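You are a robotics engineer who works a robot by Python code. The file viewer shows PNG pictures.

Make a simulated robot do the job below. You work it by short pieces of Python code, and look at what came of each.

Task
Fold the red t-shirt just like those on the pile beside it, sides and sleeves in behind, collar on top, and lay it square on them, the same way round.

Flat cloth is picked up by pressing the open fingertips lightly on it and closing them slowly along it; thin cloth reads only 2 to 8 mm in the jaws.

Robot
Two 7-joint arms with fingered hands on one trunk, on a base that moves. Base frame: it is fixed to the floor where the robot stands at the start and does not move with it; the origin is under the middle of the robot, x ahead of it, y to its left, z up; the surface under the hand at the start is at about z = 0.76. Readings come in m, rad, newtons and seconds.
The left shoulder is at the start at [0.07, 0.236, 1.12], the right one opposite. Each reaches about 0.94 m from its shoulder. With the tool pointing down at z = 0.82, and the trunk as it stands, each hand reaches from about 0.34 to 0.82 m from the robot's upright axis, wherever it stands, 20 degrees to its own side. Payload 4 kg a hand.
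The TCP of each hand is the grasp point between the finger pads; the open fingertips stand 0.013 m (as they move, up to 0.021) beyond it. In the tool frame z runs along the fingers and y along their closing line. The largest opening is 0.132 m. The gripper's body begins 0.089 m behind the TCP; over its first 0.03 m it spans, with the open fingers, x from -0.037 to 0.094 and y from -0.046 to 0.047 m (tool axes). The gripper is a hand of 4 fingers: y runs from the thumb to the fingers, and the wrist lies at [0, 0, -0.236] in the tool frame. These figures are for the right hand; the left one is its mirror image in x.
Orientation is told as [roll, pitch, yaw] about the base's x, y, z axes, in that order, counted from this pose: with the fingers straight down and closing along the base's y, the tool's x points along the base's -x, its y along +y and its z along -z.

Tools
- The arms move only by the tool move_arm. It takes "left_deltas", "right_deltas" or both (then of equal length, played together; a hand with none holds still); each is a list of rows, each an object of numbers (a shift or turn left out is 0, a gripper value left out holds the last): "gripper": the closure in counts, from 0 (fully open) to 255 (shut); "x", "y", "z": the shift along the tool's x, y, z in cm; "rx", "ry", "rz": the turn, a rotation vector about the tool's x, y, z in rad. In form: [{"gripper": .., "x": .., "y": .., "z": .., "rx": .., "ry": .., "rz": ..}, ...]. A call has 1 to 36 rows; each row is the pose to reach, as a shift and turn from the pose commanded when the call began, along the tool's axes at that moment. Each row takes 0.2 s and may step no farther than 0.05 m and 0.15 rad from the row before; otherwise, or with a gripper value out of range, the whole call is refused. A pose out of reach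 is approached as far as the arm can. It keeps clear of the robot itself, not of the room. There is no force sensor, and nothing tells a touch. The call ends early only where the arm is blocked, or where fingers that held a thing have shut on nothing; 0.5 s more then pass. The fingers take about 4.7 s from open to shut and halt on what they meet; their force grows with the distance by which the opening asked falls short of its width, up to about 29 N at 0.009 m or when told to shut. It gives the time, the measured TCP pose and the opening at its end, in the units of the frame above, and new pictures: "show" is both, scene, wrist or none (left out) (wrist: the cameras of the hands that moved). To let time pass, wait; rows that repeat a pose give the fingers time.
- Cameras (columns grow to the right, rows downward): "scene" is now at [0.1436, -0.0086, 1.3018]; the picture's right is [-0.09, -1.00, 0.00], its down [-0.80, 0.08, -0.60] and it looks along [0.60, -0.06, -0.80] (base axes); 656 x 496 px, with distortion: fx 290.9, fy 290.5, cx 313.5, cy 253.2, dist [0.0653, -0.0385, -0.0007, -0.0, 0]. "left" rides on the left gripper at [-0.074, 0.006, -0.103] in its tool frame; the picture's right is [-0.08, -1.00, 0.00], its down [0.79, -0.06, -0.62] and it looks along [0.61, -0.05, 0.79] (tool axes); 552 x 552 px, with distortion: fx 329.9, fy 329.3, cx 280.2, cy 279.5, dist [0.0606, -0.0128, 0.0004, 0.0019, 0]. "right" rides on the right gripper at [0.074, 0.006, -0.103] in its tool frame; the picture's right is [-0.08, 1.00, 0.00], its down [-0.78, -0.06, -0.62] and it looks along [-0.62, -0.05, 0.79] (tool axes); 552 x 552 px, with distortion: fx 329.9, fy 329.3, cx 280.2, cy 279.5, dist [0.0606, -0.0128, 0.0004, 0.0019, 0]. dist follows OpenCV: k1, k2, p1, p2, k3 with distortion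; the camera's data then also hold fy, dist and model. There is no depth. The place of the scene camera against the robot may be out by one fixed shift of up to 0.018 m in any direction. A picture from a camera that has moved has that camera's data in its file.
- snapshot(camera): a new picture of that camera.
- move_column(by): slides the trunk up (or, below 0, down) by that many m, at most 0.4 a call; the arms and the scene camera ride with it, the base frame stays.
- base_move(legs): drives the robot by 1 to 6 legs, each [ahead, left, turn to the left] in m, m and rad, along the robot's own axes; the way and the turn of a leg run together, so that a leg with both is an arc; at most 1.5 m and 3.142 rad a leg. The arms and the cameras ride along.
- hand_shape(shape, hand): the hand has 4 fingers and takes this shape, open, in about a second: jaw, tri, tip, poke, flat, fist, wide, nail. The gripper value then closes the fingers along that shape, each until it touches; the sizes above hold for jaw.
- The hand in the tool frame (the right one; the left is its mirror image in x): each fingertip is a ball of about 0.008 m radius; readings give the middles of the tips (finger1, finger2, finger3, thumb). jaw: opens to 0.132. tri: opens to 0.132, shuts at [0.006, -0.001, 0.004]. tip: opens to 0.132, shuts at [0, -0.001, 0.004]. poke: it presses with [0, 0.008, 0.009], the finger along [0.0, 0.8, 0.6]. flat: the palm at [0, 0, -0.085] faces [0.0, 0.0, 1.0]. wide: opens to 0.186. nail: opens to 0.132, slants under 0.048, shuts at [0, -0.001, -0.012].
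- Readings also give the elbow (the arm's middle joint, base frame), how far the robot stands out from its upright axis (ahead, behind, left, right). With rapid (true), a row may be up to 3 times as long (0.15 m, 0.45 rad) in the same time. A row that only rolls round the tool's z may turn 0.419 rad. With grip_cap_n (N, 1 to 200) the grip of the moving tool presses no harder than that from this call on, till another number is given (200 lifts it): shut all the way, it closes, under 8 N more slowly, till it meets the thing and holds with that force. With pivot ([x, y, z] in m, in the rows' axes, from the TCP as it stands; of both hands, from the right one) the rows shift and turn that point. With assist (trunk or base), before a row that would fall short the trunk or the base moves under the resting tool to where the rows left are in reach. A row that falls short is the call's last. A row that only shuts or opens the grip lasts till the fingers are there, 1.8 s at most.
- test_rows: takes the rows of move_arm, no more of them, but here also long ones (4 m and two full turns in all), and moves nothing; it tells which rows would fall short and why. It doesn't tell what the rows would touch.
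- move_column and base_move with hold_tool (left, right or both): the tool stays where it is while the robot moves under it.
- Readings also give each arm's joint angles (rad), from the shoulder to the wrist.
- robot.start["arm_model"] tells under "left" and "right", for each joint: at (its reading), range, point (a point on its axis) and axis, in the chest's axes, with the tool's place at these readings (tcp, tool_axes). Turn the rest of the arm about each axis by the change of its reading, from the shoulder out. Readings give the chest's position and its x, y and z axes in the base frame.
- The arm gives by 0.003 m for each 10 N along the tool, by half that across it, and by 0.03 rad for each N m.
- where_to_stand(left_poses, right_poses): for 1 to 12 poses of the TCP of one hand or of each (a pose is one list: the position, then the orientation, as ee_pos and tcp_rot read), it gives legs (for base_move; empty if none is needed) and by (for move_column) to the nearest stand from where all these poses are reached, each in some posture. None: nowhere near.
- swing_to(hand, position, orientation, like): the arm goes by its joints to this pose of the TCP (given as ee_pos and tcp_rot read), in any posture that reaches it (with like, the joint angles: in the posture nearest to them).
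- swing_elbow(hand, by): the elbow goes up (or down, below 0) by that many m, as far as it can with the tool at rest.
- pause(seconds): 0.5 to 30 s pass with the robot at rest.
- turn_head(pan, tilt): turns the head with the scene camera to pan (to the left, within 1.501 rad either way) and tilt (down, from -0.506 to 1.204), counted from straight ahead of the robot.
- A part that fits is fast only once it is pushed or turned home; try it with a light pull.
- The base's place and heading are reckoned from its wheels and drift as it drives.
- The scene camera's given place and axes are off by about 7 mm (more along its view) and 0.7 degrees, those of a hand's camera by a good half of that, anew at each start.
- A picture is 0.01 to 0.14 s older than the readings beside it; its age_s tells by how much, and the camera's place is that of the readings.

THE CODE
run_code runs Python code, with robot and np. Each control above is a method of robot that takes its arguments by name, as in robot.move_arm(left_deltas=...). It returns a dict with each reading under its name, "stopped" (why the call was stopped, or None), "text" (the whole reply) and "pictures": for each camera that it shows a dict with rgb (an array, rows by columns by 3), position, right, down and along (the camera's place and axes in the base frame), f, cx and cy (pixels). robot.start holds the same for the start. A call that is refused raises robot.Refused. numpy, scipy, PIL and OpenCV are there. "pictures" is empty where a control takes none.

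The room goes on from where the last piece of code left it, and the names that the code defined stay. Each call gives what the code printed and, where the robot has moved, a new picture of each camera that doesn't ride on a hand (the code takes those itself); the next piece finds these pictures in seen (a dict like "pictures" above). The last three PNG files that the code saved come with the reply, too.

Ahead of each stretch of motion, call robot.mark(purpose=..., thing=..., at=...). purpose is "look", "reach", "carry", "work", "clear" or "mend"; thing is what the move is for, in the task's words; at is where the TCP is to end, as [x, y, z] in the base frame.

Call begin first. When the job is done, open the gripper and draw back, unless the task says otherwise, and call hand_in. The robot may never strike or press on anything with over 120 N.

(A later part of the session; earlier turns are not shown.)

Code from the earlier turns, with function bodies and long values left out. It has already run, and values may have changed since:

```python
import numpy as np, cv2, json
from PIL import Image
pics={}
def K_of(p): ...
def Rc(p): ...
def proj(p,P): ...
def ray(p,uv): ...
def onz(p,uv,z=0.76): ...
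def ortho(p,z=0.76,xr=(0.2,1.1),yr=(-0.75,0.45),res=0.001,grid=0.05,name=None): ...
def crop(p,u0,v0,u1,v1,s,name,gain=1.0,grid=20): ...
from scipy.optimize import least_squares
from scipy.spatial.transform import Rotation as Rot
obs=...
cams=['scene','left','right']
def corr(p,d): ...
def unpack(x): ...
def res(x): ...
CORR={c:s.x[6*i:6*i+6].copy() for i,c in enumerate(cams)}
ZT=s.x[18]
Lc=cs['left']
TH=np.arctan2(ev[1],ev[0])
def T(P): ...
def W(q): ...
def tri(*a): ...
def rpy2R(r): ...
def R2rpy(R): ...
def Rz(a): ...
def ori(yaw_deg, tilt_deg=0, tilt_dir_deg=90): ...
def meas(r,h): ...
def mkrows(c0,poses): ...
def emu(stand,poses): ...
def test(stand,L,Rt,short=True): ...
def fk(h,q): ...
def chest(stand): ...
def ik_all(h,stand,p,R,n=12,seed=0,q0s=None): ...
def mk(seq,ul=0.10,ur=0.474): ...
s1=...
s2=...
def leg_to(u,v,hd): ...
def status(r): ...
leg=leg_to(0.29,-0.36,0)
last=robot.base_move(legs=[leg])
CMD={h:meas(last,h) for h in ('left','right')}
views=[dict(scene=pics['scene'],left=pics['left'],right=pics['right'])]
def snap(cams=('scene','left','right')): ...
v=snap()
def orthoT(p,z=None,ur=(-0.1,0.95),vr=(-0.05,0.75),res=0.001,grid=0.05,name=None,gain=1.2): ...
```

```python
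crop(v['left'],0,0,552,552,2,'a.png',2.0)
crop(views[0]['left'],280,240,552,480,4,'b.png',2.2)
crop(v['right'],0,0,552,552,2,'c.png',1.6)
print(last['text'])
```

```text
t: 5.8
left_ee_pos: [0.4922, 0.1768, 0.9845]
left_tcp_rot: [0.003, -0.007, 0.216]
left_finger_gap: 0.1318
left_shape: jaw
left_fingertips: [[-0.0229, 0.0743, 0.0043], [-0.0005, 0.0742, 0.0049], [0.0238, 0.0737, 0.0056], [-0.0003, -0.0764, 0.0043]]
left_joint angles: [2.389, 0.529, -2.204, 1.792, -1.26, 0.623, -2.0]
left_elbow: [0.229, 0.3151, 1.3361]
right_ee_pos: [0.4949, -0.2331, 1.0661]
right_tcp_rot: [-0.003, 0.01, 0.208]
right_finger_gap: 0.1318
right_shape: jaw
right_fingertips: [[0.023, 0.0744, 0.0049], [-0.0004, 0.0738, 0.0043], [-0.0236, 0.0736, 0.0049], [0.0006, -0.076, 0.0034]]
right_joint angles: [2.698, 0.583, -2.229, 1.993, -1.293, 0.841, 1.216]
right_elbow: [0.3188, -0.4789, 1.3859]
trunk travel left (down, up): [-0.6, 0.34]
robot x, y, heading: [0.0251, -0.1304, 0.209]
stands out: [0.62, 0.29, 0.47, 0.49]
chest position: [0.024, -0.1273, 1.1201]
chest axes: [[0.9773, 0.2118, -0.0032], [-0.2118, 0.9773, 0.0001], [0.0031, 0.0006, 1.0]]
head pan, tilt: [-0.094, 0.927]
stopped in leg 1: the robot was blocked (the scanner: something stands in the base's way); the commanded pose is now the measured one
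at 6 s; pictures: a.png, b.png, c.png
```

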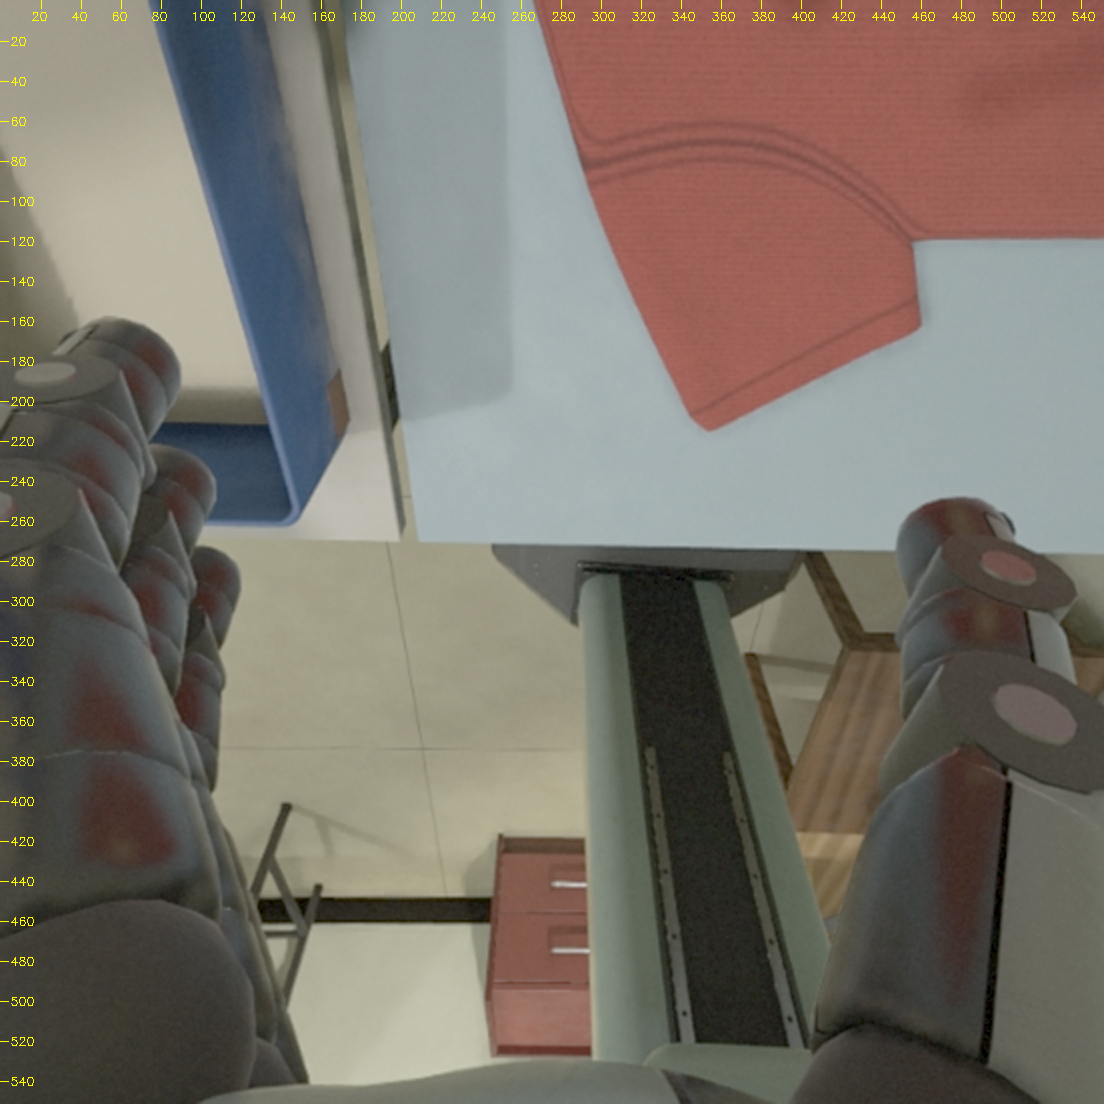

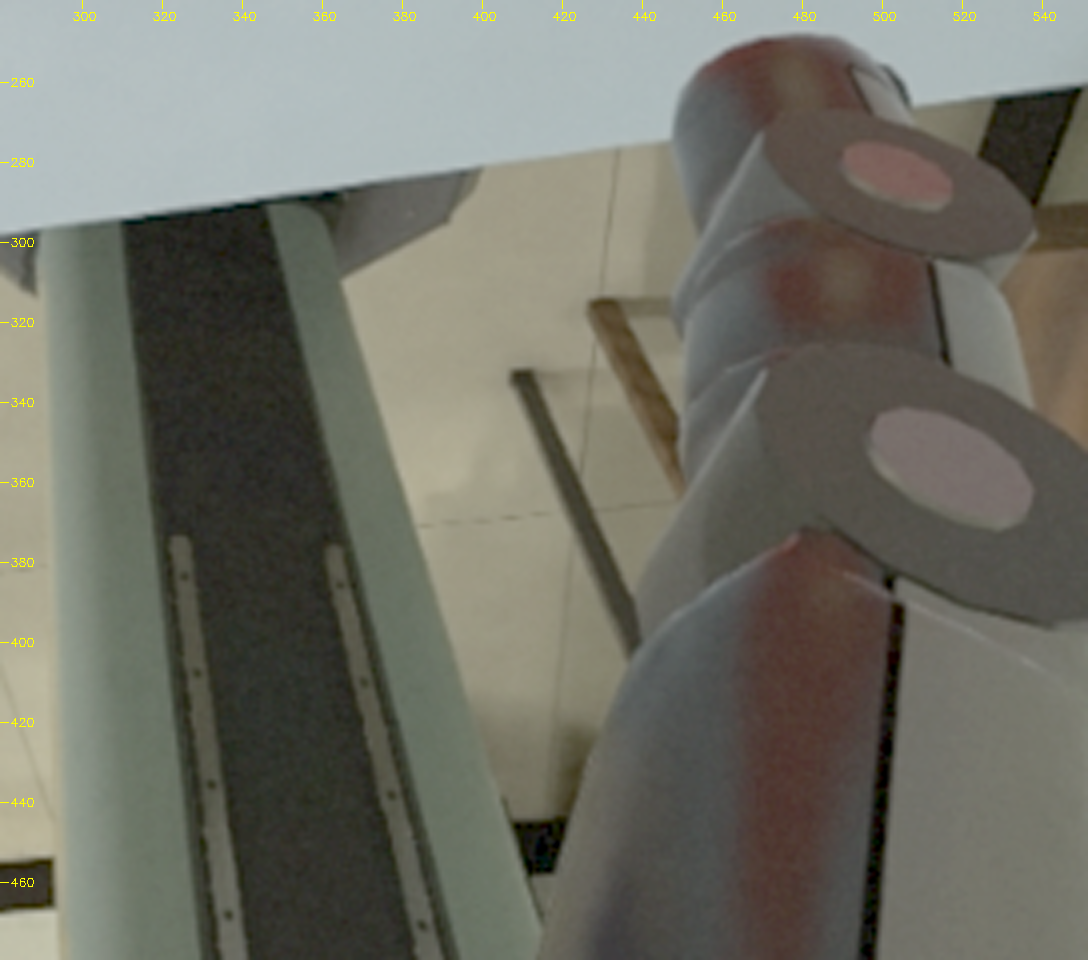

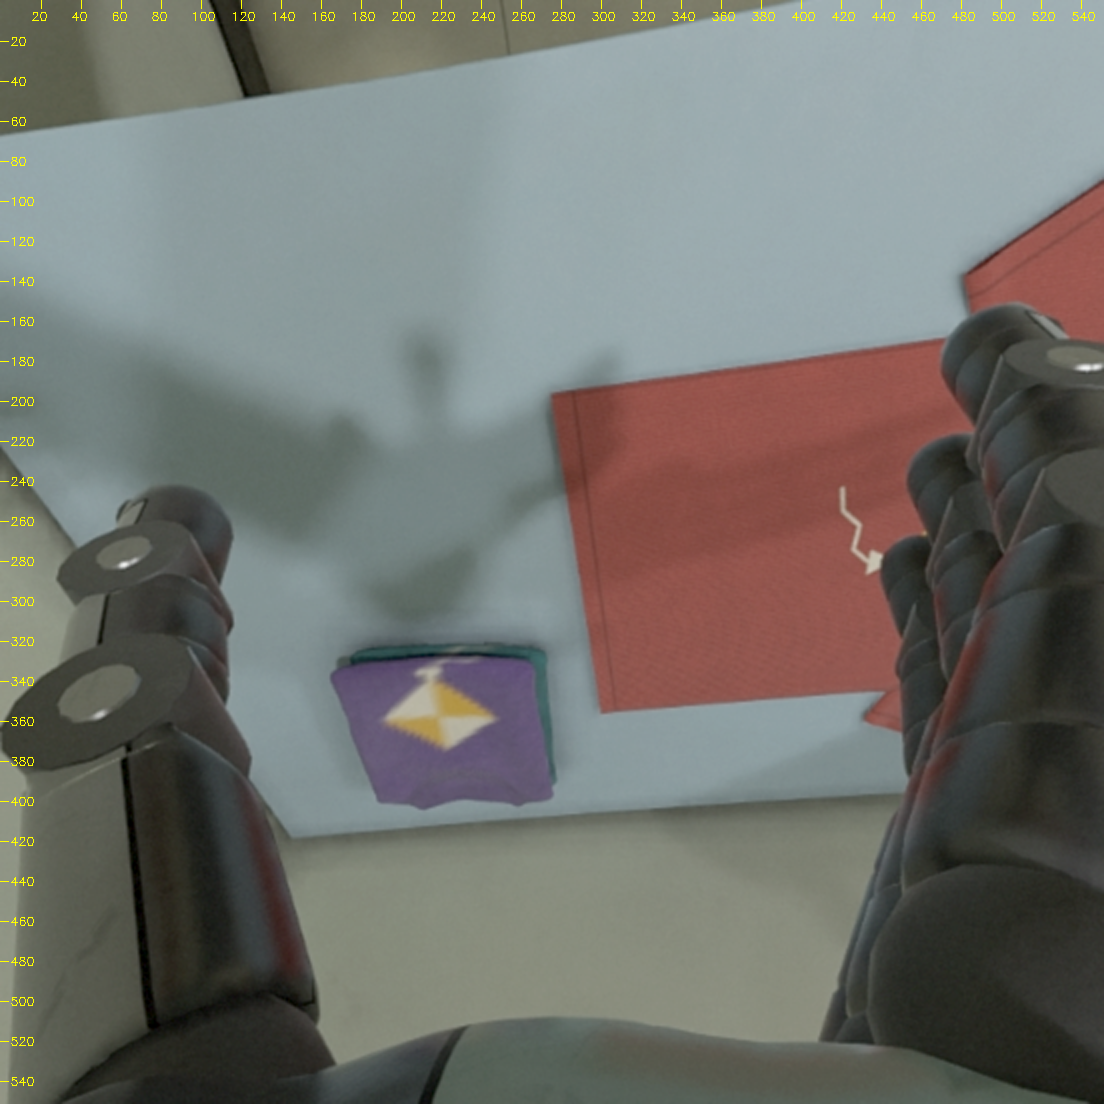

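```python
Lc1=corr(v['left'],CORR['left'])
print('far leg foot',T(onz(Lc1,(375,327),0)),T(onz(Lc,(430,315),0)))
for z in (0,0.1,0.2,0.3,0.4,0.45): print(z,T(onz(Lc1,[(405,277),(427,320),(447,320),(545,320)],z)).round(2).tolist())
print('base corners',T(onz(Lc1,[(246,273),(246,280),(288,312),(364,309),(393,294),(401,277)],0.2)))
def here():
    b=last['robot x, y, heading']; t=T([b[0],b[1],0]); return (t[0],t[1],np.degrees(b[2]-TH),0)
test(here(),*mk(s1))
```

```text
far leg foot [[ 0.543 -0.86   0.   ]] [[ 0.54  -0.858  0.   ]]
0 [[0.61, -0.57, 0.0], [0.76, -0.81, 0.0], [0.85, -0.8, 0.0], [1.26, -0.78, 0.0]]
0.1 [[0.56, -0.49, 0.1], [0.7, -0.71, 0.1], [0.78, -0.7, 0.1], [1.15, -0.69, 0.1]]
0.2 [[0.51, -0.42, 0.2], [0.64, -0.61, 0.2], [0.71, -0.61, 0.2], [1.05, -0.59, 0.2]]
0.3 [[0.46, -0.34, 0.3], [0.58, -0.51, 0.3], [0.64, -0.51, 0.3], [0.94, -0.5, 0.3]]
0.4 [[0.41, -0.27, 0.4], [0.51, -0.42, 0.4], [0.57, -0.42, 0.4], [0.83, -0.4, 0.4]]
0.45 [[0.39, -0.23, 0.45], [0.48, -0.37, 0.45], [0.53, -0.37, 0.45], [0.77, -0.36, 0.45]]
base corners [[-0.021 -0.417  0.2  ]
 [-0.022 -0.447  0.2  ]
 [ 0.127 -0.591  0.2  ]
 [ 0.401 -0.566  0.2  ]
 [ 0.487 -0.492  0.2  ]
 [ 0.496 -0.417  0.2  ]]
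(np.float64(0.2568530739301148), np.float64(-0.3569377964976865), np.float64(-3.281501032923907), 0) every row is in reach
at 6 s; pictures: scene
```

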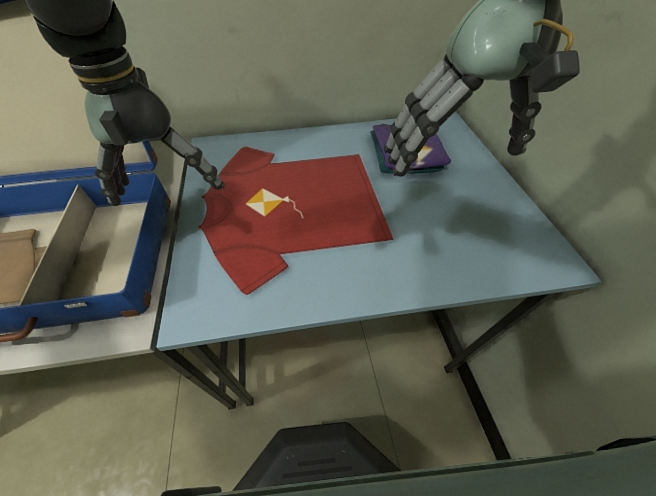

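```python
from scipy.spatial.transform import Slerp
from scipy.interpolate import PchipInterpolator
def ease(n,a=0.25):
    t=np.linspace(0,1,400); vel=np.minimum(1,np.minimum(t,1-t)/a+0.08); s=np.cumsum(vel); s=(s-s[0])/(s[-1]-s[0])
    return np.interp(np.arange(1,n+1)/n,t,s)
def path(c0,wps,n,knots=None,g=None,a=0.25):
    P=np.array([c0[0]]+[w[0] for w in wps]); Rs=Rot.from_matrix([c0[1]]+[w[1] for w in wps])
    if knots is None:
        d=np.maximum(np.linalg.norm(np.diff(P,axis=0),axis=1),0.15*(Rs[1:]*Rs[:-1].inv()).magnitude())+1e-6
        knots=np.r_[0,np.cumsum(d)]/d.sum()
    s=np.clip(ease(n,a),0,1); knots=np.array(knots,float); knots[-1]=1
    pp=PchipInterpolator(knots,P)(s); rr=Slerp(knots,Rs)(s).as_matrix()
    gs=g if isinstance(g,(list,np.ndarray)) else [g]*n
    return [(pp[i],rr[i],gs[i]) for i in range(n)]
def go(L=None,Rt=None,check=True,**kw):
    global last
    a={}
    if L is not None: a['left_deltas']=mkrows(CMD['left'],L)
    if Rt is not None: a['right_deltas']=mkrows(CMD['right'],Rt)
    if check:
        t=robot.test_rows(**a)['text']
        if 'every row is in reach' not in t: print('NOT MOVED',t); return None
    last=robot.move_arm(**a,**kw)
    if L is not None: CMD['left']=L[-1][:2]
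    if Rt is not None: CMD['right']=Rt[-1][:2]
    status(last)
    if last['stopped']:
        for h in CMD: CMD[h]=meas(last,h)
    return last
VF=0.2555
G0=150
robot.mark(purpose='reach',thing='red t-shirt, near fold line',at=W([0.10,VF,0.77]).tolist())
n=18
gs=list(np.minimum(G0,np.arange(1,n+1)*10.))
L=path(CMD['left'],[(W([0.10,VF,0.805]),ori(90))],n,g=gs)
Rt=path(CMD['right'],[(W([0.474,VF,0.805]),ori(90))],n,g=gs)
go(L,Rt)
v=snap()
crop(v['left'],0,0,552,552,2,'a.png',1.5); crop(v['right'],0,0,552,552,2,'b.png',1.5); crop(v['scene'],120,60,500,330,3,'c.png',1.3)
```

```text
t 10.5 stopped None
left T [0.1   0.255 0.806] err mm [-0.3 -0.8  1.1] rot err [-0.004  0.003 -0.004] gap 0.0541 elbow [-0.08  0.04  1.2 ] q [ 1.87  0.44 -2.1   1.44 -1.21  0.32 -0.54]
   tips [[-0.0222, 0.0354, 0.0048], [0.0001, 0.0341, 0.0054], [0.0233, 0.0359, 0.0047], [-0.0001, -0.036, 0.0031]]
right T [0.473 0.255 0.805] err mm [-0.6 -0.7  0.2] rot err [-0.004  0.001 -0.003] gap 0.0538 elbow [0.61 0.01 1.22] q [ 1.92  0.36 -2.23  1.36 -1.12  0.42 -0.63]
   tips [[0.0231, 0.0348, 0.0049], [0.0002, 0.0347, 0.0049], [-0.023, 0.0337, 0.0053], [0.0007, -0.0356, 0.0028]]
base [ 0.257 -0.357  0.   ] -3.3 chest [0.0253, -0.1268, 1.12] out [0.7, 0.29, 0.44, 0.42]
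at 11 s; pictures: scene, a.png, b.png, c.png
```

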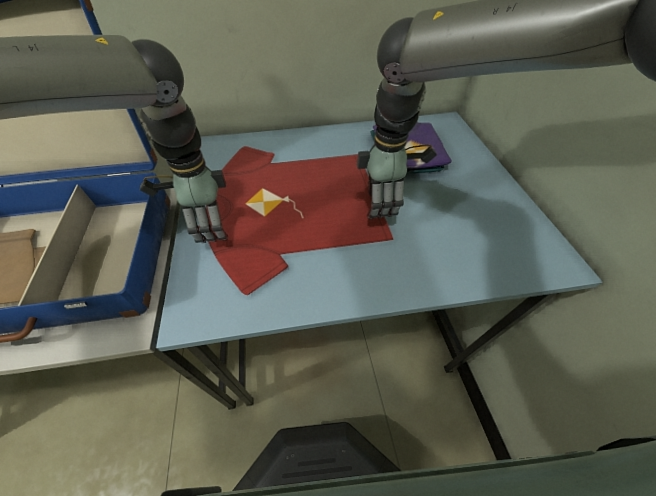

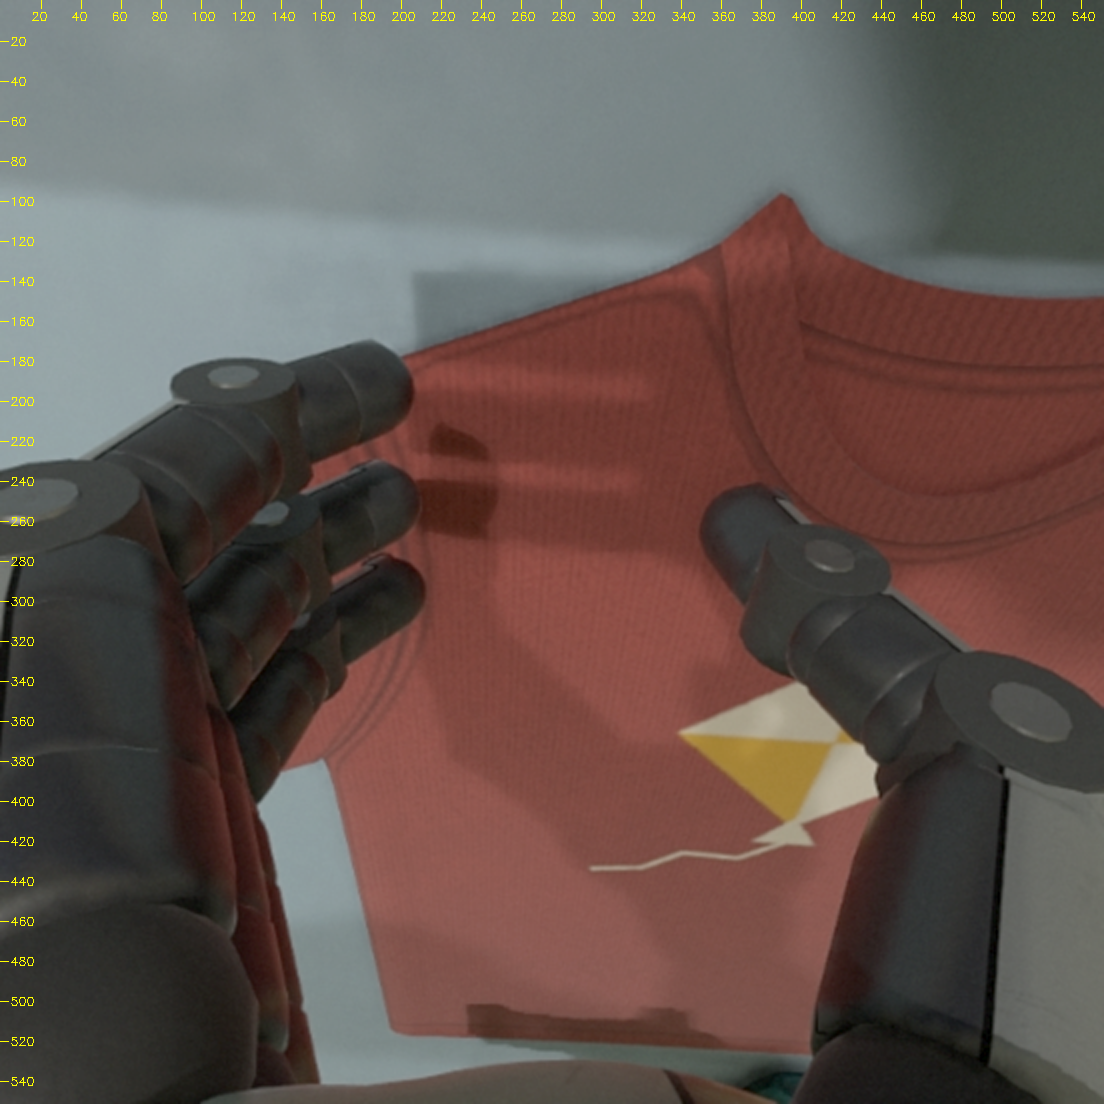

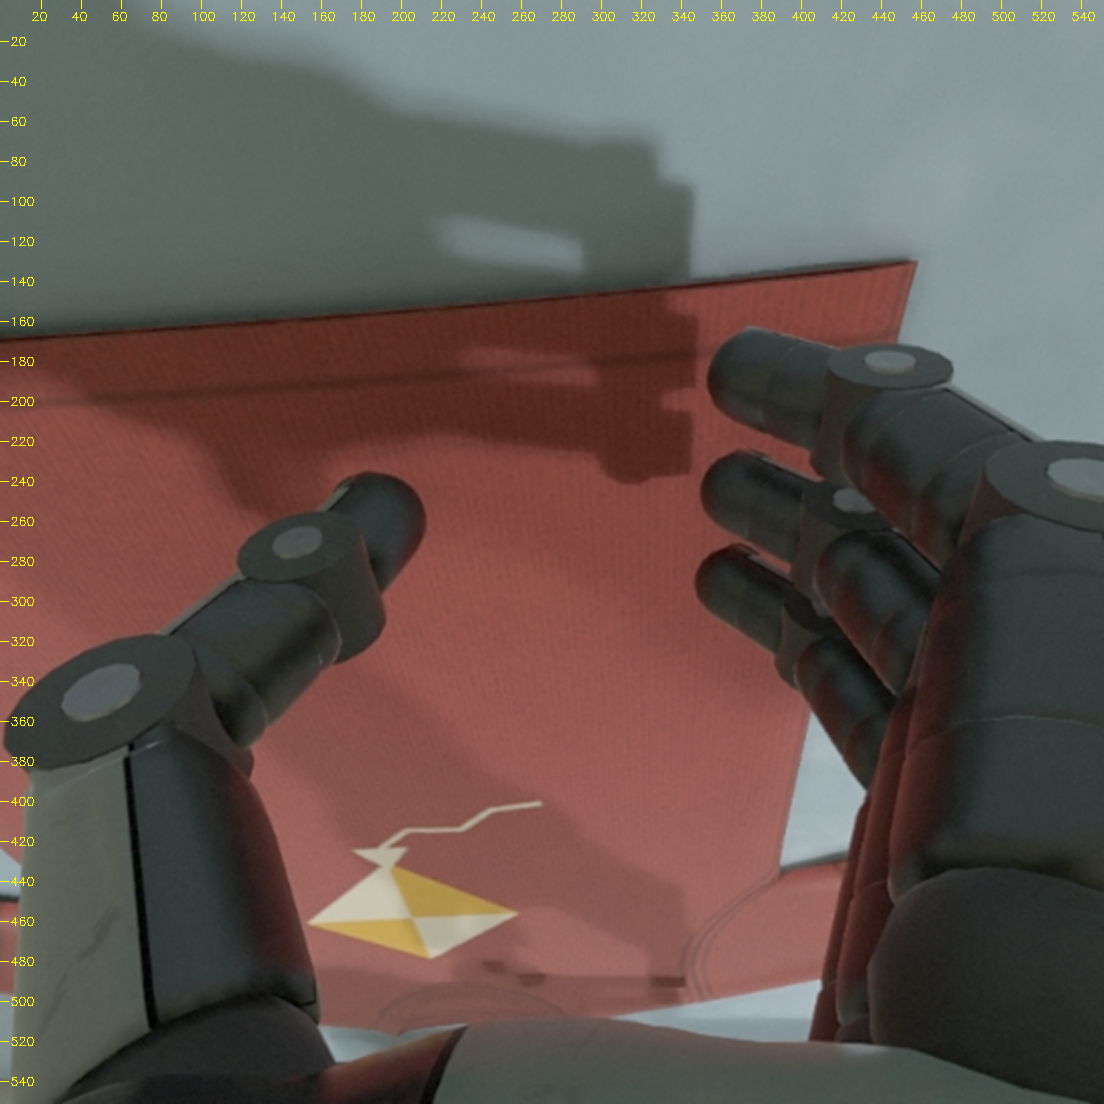

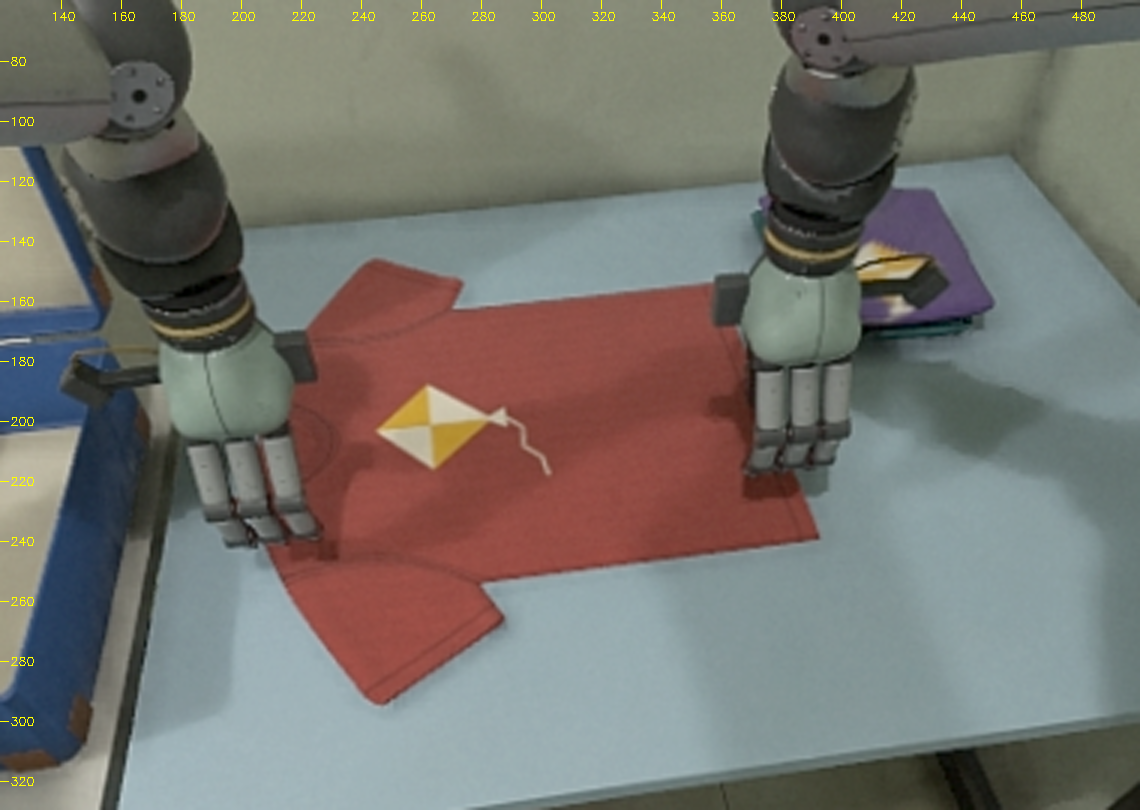

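```python
OB=[]
for n,d in obs.items():
    for c,uv in d.items(): OB.append((0,c,{'kL':'P_kL','kT':'P_kT'}.get(n,n),uv))
def add(i,c,**k):
    for n,uv in k.items(): OB.append((i,c,n,uv))
add(0,'scene',kN=(260.7,219.5),kF=(250.8,191.8),kT=(237.3,209.7),kC=(255.7,205.3),slF=(253.3,157.1),pitF=(251.7,166.5),tipF=(219.9,153.5))
add(0,'right',P_kR=(229.3,386.2),tabFR=(203,440))
add(1,'left',tipN=(354.5,215),slN=(460,162.5),pitN=(456,120),tabNL=(208.5,270))
add(1,'right',hemN=(275,196.5),hemF=(300,356),tail=(420.5,242.5),slN=(481,137),slF=(431.5,359),P_kL=(248,358.5),P_kT=(223,374.5),P_kR=(191,359.5),tabFR=(145,419))
add(2,'left',colN=(391.5,96),kN=(338,366),kC=(417,370.5),tail=(294,433.5),pitN=(161.5,379),hemN=(195,515.5))
add(2,'right',hemN=(458.5,130),tail=(271,401),kN=(259,456),kF=(152.5,461),kT=(215.5,479),kC=(205.5,458),pitN=(389,434.5))
add(2,'scene',hemN=(392.8,238.8),tipN=(246.5,294.5),slN=(287.5,266.5),pitN=(280.2,253.8),tail=(302.8,217.5),kC=(263.2,201.2),kN=(264.2,216.2),kF=(261.8,187.5),kT=(244.8,203.2),slF=(273.8,152.8),pitF=(270.5,162.5),tipF=(244.2,145.8),tabFR=(457,111.5))
def tipsW(r,h):
    p,R=meas(r,h); return p+np.array(r[h+'_fingertips'])@R.T
TIPS={'left':(tipsW(last,'left'),np.array([(369,385),(380,500),(389,592),(742,528)])/2-0.5),'right':(tipsW(last,'right'),np.array([(752,375),(741,492),(731,583),(384,517)])/2-0.5)}
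for h in TIPS: print(h,proj(views[2][h],TIPS[h][0])-TIPS[h][1])
names=sorted({o[2] for o in OB}); keys=sorted({(o[0],o[1]) for o in OB if o[0]!=2})
def unpack(x):
    C={}
    for i in range(3):
        for j,c in enumerate(cams):
            q=corr(views[i][c],x[6*j:6*j+6])
            if (i,c) in keys:
                k=20+6*keys.index((i,c)); q=corr(q,x[k:k+6])
            C[i,c]=q
    k0=20+6*len(keys)
    P={n:np.array([x[k0+2*j],x[k0+1+2*j],x[19] if n[0]=='P' else (x[18]-0.003 if n.startswith('tab') else x[18])]) for j,n in enumerate(names)}
    return C,P
def res(x):
    C,P=unpack(x); r=[]
    for i,c,n,uv in OB: r+=list((proj(C[i,c],P[n])[0]-uv)/0.8)
    for h in TIPS: r+=list(((proj(C[2,h],TIPS[h][0])-TIPS[h][1])/2.5).ravel())
    r+=list(x[0:3]/0.012)+list(x[3:6]/0.009)
    for i in (1,2): r+=list(x[6*i:6*i+3]/0.003)+list(x[6*i+3:6*i+6]/0.007)
    for k in range(len(keys)): r+=list(x[20+6*k:23+6*k]/0.002)+list(x[23+6*k:26+6*k]/0.003)
    return np.array(r)
init={}
for i,c,n,uv in OB: init[n]=onz(views[i][c],uv)[0,:2]
x0=np.r_[np.zeros(18),0.76,0.79,np.zeros(6*len(keys)),np.concatenate([init[n] for n in names])]
s=least_squares(res,x0,loss='soft_l1',f_scale=2); np.set_printoptions(precision=4); print(s.cost,s.x[:20]); print(np.sqrt(np.diag(np.linalg.inv(s.jac.T@s.jac)))[:20])
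C,P=unpack(s.x)
for n in P: print(n,T(P[n]))
CORR={c:s.x[6*i:6*i+6].copy() for i,c in enumerate(cams)}; ZC=s.x[18]; ZP=s.x[19]
# knuckles in the tool frame
def on_tool_x(h,uv,xt):
    p,R=meas(last,h); c=C[2,h]; o=R.T@(c['position']-p); d=R.T@ray(c,uv)[0]; return o+d*(xt-o[0])/d[0]
print('finger DIP',on_tool_x('left',(116,188),-0.033),'PIP',on_tool_x('left',(18,246),-0.034),on_tool_x('right',(444,180),0.033),on_tool_x('right',(540,239),0.034))
print('thumb DIP',on_tool_x('left',(414,277),-0.011),'PIP',on_tool_x('left',(515,355),-0.012))
```

```text
left [[ 5.686 10.511]
 [ 9.307  5.161]
 [ 4.355  3.957]
 [ 4.746  4.983]]
right [[-1.396 15.153]
 [-2.113 10.898]
 [-4.208  8.864]
 [-0.942 11.633]]
36.99743811375045 [-0.0104  0.0053  0.005   0.0106  0.0024 -0.012   0.0029  0.0025  0.0047 -0.0078  0.0129  0.0032 -0.0019  0.0037 -0.0034  0.0092 -0.0017 -0.0121  0.763
  0.7983]
[0.0032 0.0034 0.0033 0.0047 0.0043 0.0037 0.001  0.0007 0.0014 0.0032 0.0041 0.0031 0.0008 0.0008 0.0014 0.0035 0.0031 0.0032 0.001  0.0052]
P_kL [0.5938 0.4576 0.7983]
P_kR [0.6948 0.4442 0.7983]
P_kT [0.6493 0.4948 0.7983]
colN [0.0497 0.2921 0.763 ]
hemF [0.5042 0.5077 0.763 ]
hemN [0.5022 0.1777 0.763 ]
kC [0.2118 0.354  0.763 ]
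kF [0.2125 0.4061 0.763 ]
kN [0.2118 0.3004 0.763 ]
kT [0.1642 0.3534 0.763 ]
pitF [0.2415 0.5098 0.763 ]
pitN [0.2385 0.1772 0.763 ]
slF [0.2555 0.5521 0.763 ]
slN [0.2538 0.1418 0.763 ]
tabFR [0.8848 0.6773 0.76  ]
tabNL [-0.0009  0.0062  0.76  ]
tail [0.3046 0.2787 0.763 ]
tipF [0.1683 0.6033 0.763 ]
tipN [0.1633 0.0858 0.763 ]
finger DIP [-0.033   0.0455 -0.0183] PIP [-0.034   0.0504 -0.0491] [ 0.033   0.0488 -0.0145] [ 0.034   0.0539 -0.0494]
thumb DIP [-0.011  -0.0403 -0.0188] PIP [-0.012  -0.0538 -0.0488]
at 11 s; pictures: none, as the robot has not moved
```

```python
ZT=0.760
n=6
L=path(CMD['left'],[(W([0.101,0.2575,0.7725]),ori(90,-1.5))],n,a=0.4)
Rt=path(CMD['right'],[(W([0.474,0.2555,0.7725]),ori(90,-1.5))],n,a=0.4)
go(L,Rt)
def look(gain=1.5,sc=(120,60,500,330)):
    v=snap()
    crop(v['left'],0,0,552,552,2,'a.png',gain); crop(v['right'],0,0,552,552,2,'b.png',gain); crop(v['scene'],*sc,3,'c.png',1.3)
    return v
v=look()
```

```text
t 12.2 stopped None
left T [0.1004 0.2576 0.7786] err mm [-0.6  0.1  6.1] rot err [ 0.004 -0.014  0.006] gap 0.0534 elbow [-0.08  0.05  1.18] q [ 1.82  0.41 -2.11  1.38 -1.18  0.3  -0.55]
   tips [[-0.0222, 0.0354, 0.0048], [0.0001, 0.0359, 0.0052], [0.0227, 0.0358, 0.0053], [-0.0002, -0.0344, 0.0032]]
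right T [0.4741 0.2536 0.7735] err mm [ 0.1 -1.9  1. ] rot err [-0.     0.002 -0.001] gap 0.0538 elbow [0.6  0.02 1.19] q [ 1.82  0.35 -2.18  1.29 -1.14  0.39 -0.68]
   tips [[0.0231, 0.0348, 0.0049], [0.0002, 0.0347, 0.0049], [-0.023, 0.0337, 0.0053], [0.0007, -0.0356, 0.0028]]
base [ 0.257 -0.357  0.   ] -3.3 chest [0.0241, -0.1275, 1.1207] out [0.7, 0.29, 0.43, 0.42]
at 12 s; pictures: scene, a.png, b.png, c.png
```

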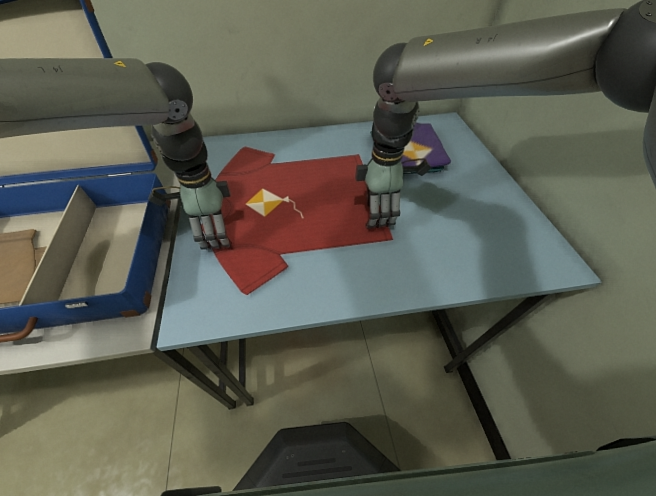

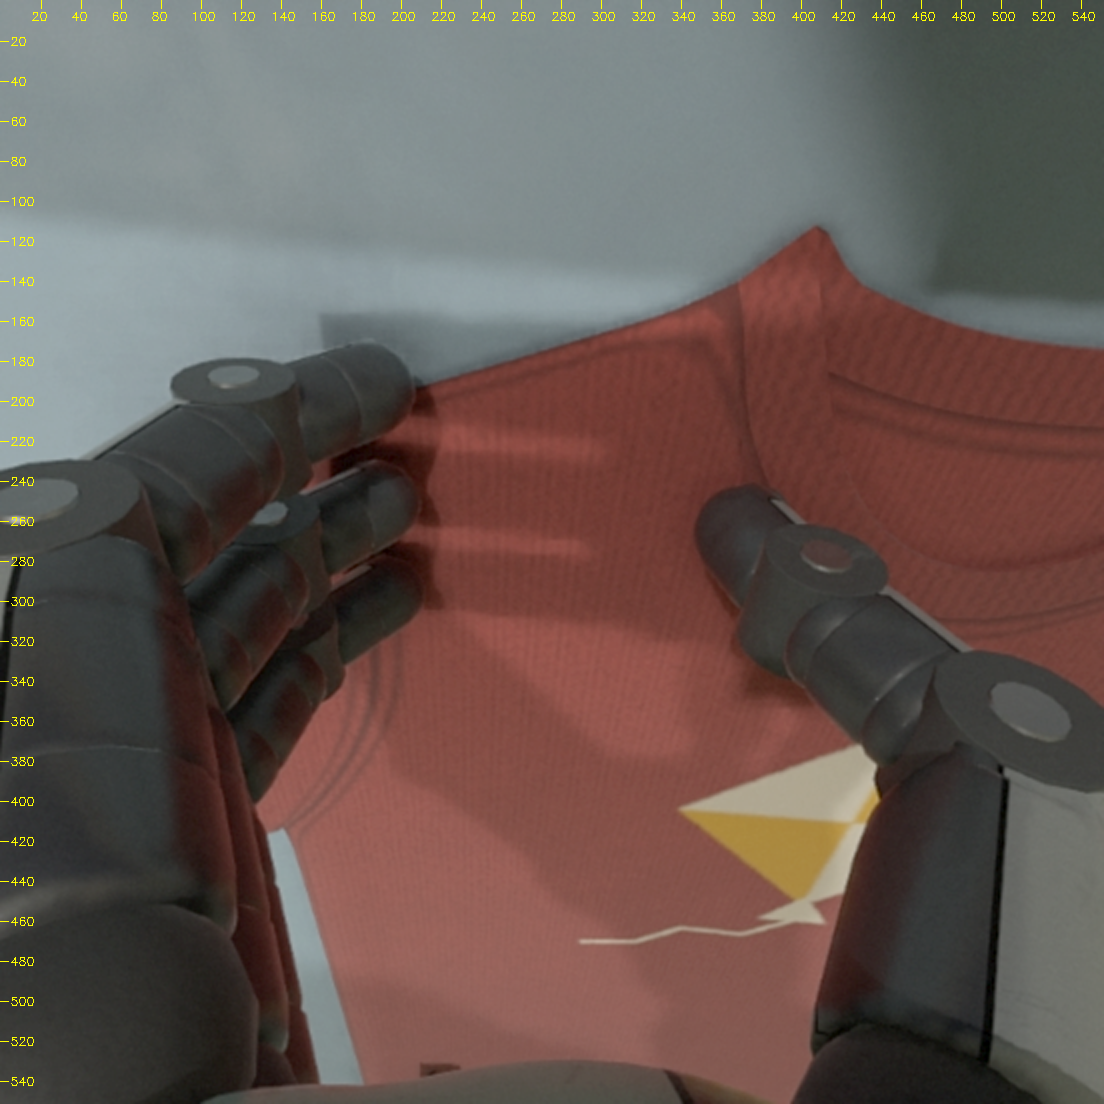

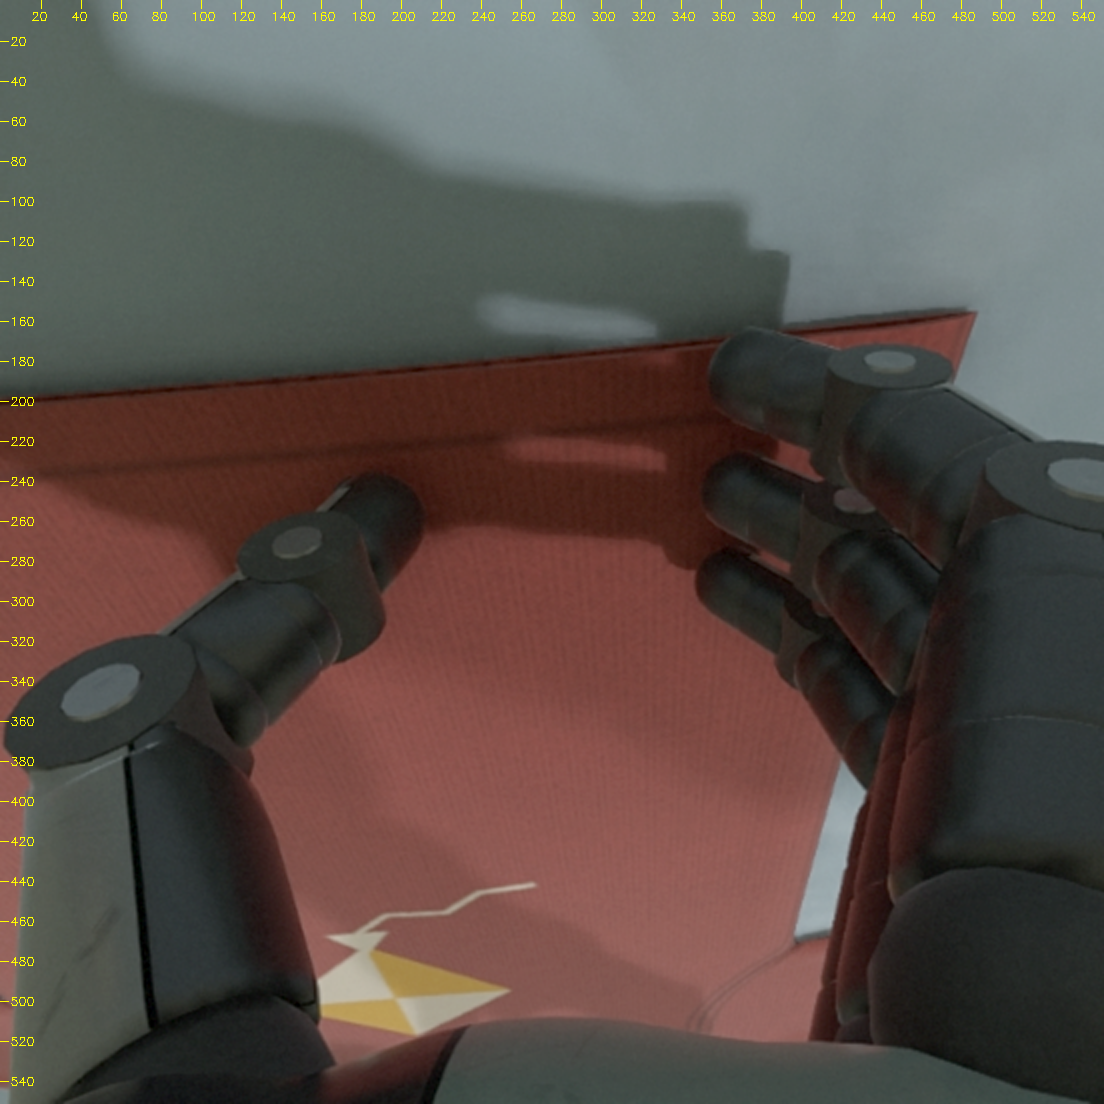

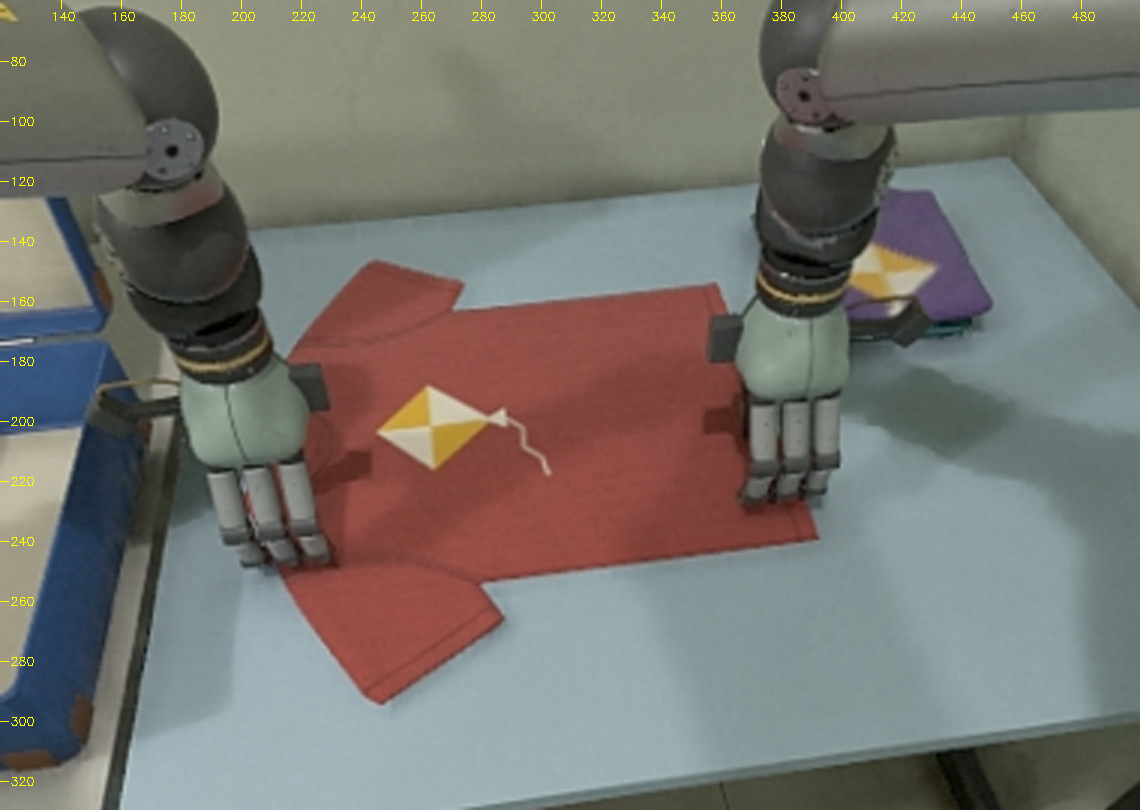

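```python
robot.mark(purpose='work',thing='red t-shirt, pinch the near fold line',at=W([0.101,0.2575,0.776]).tolist())
ZL,ZR=0.7755,0.7700
gs=[150]+list(np.linspace(150,255,13)[1:])+[255]
pl=(W([0.101,0.2575,ZL]),ori(90,-1.0)); pr=(W([0.474,0.2565,ZR]),ori(90,-1.0))
go([pl+(g,) for g in gs],[pr+(g,) for g in gs])
v=look()
```

```text
t 13.7 stopped stopped in row 4 (right hand): the held thing left the tool; the commanded pose is now the measured one
left T [0.1014 0.2563 0.7778] err mm [ 0.4 -1.2  2.3] rot err [ 0.001  0.004 -0.002] gap 0.0301 elbow [-0.08  0.05  1.18] q [ 1.82  0.41 -2.11  1.38 -1.19  0.31 -0.55]
   tips [[-0.0232, 0.0224, 0.0052], [0.0, 0.0217, 0.0045], [0.0227, 0.0231, 0.0039], [-0.0001, -0.0186, 0.0021]]
right T [0.4733 0.2554 0.771 ] err mm [-0.7 -1.1  1. ] rot err [-0.002  0.001 -0.001] gap 0.04 elbow [0.61 0.02 1.19] q [ 1.82  0.35 -2.18  1.29 -1.13  0.38 -0.68]
   tips [[0.023, 0.0279, 0.0053], [0.0, 0.0271, 0.0053], [-0.0235, 0.0283, 0.0048], [0.0003, -0.0291, 0.0028]]
base [ 0.257 -0.357  0.   ] -3.3 chest [0.0251, -0.1273, 1.1207] out [0.7, 0.29, 0.43, 0.42]
at 14 s; pictures: scene, a.png, b.png, c.png
```

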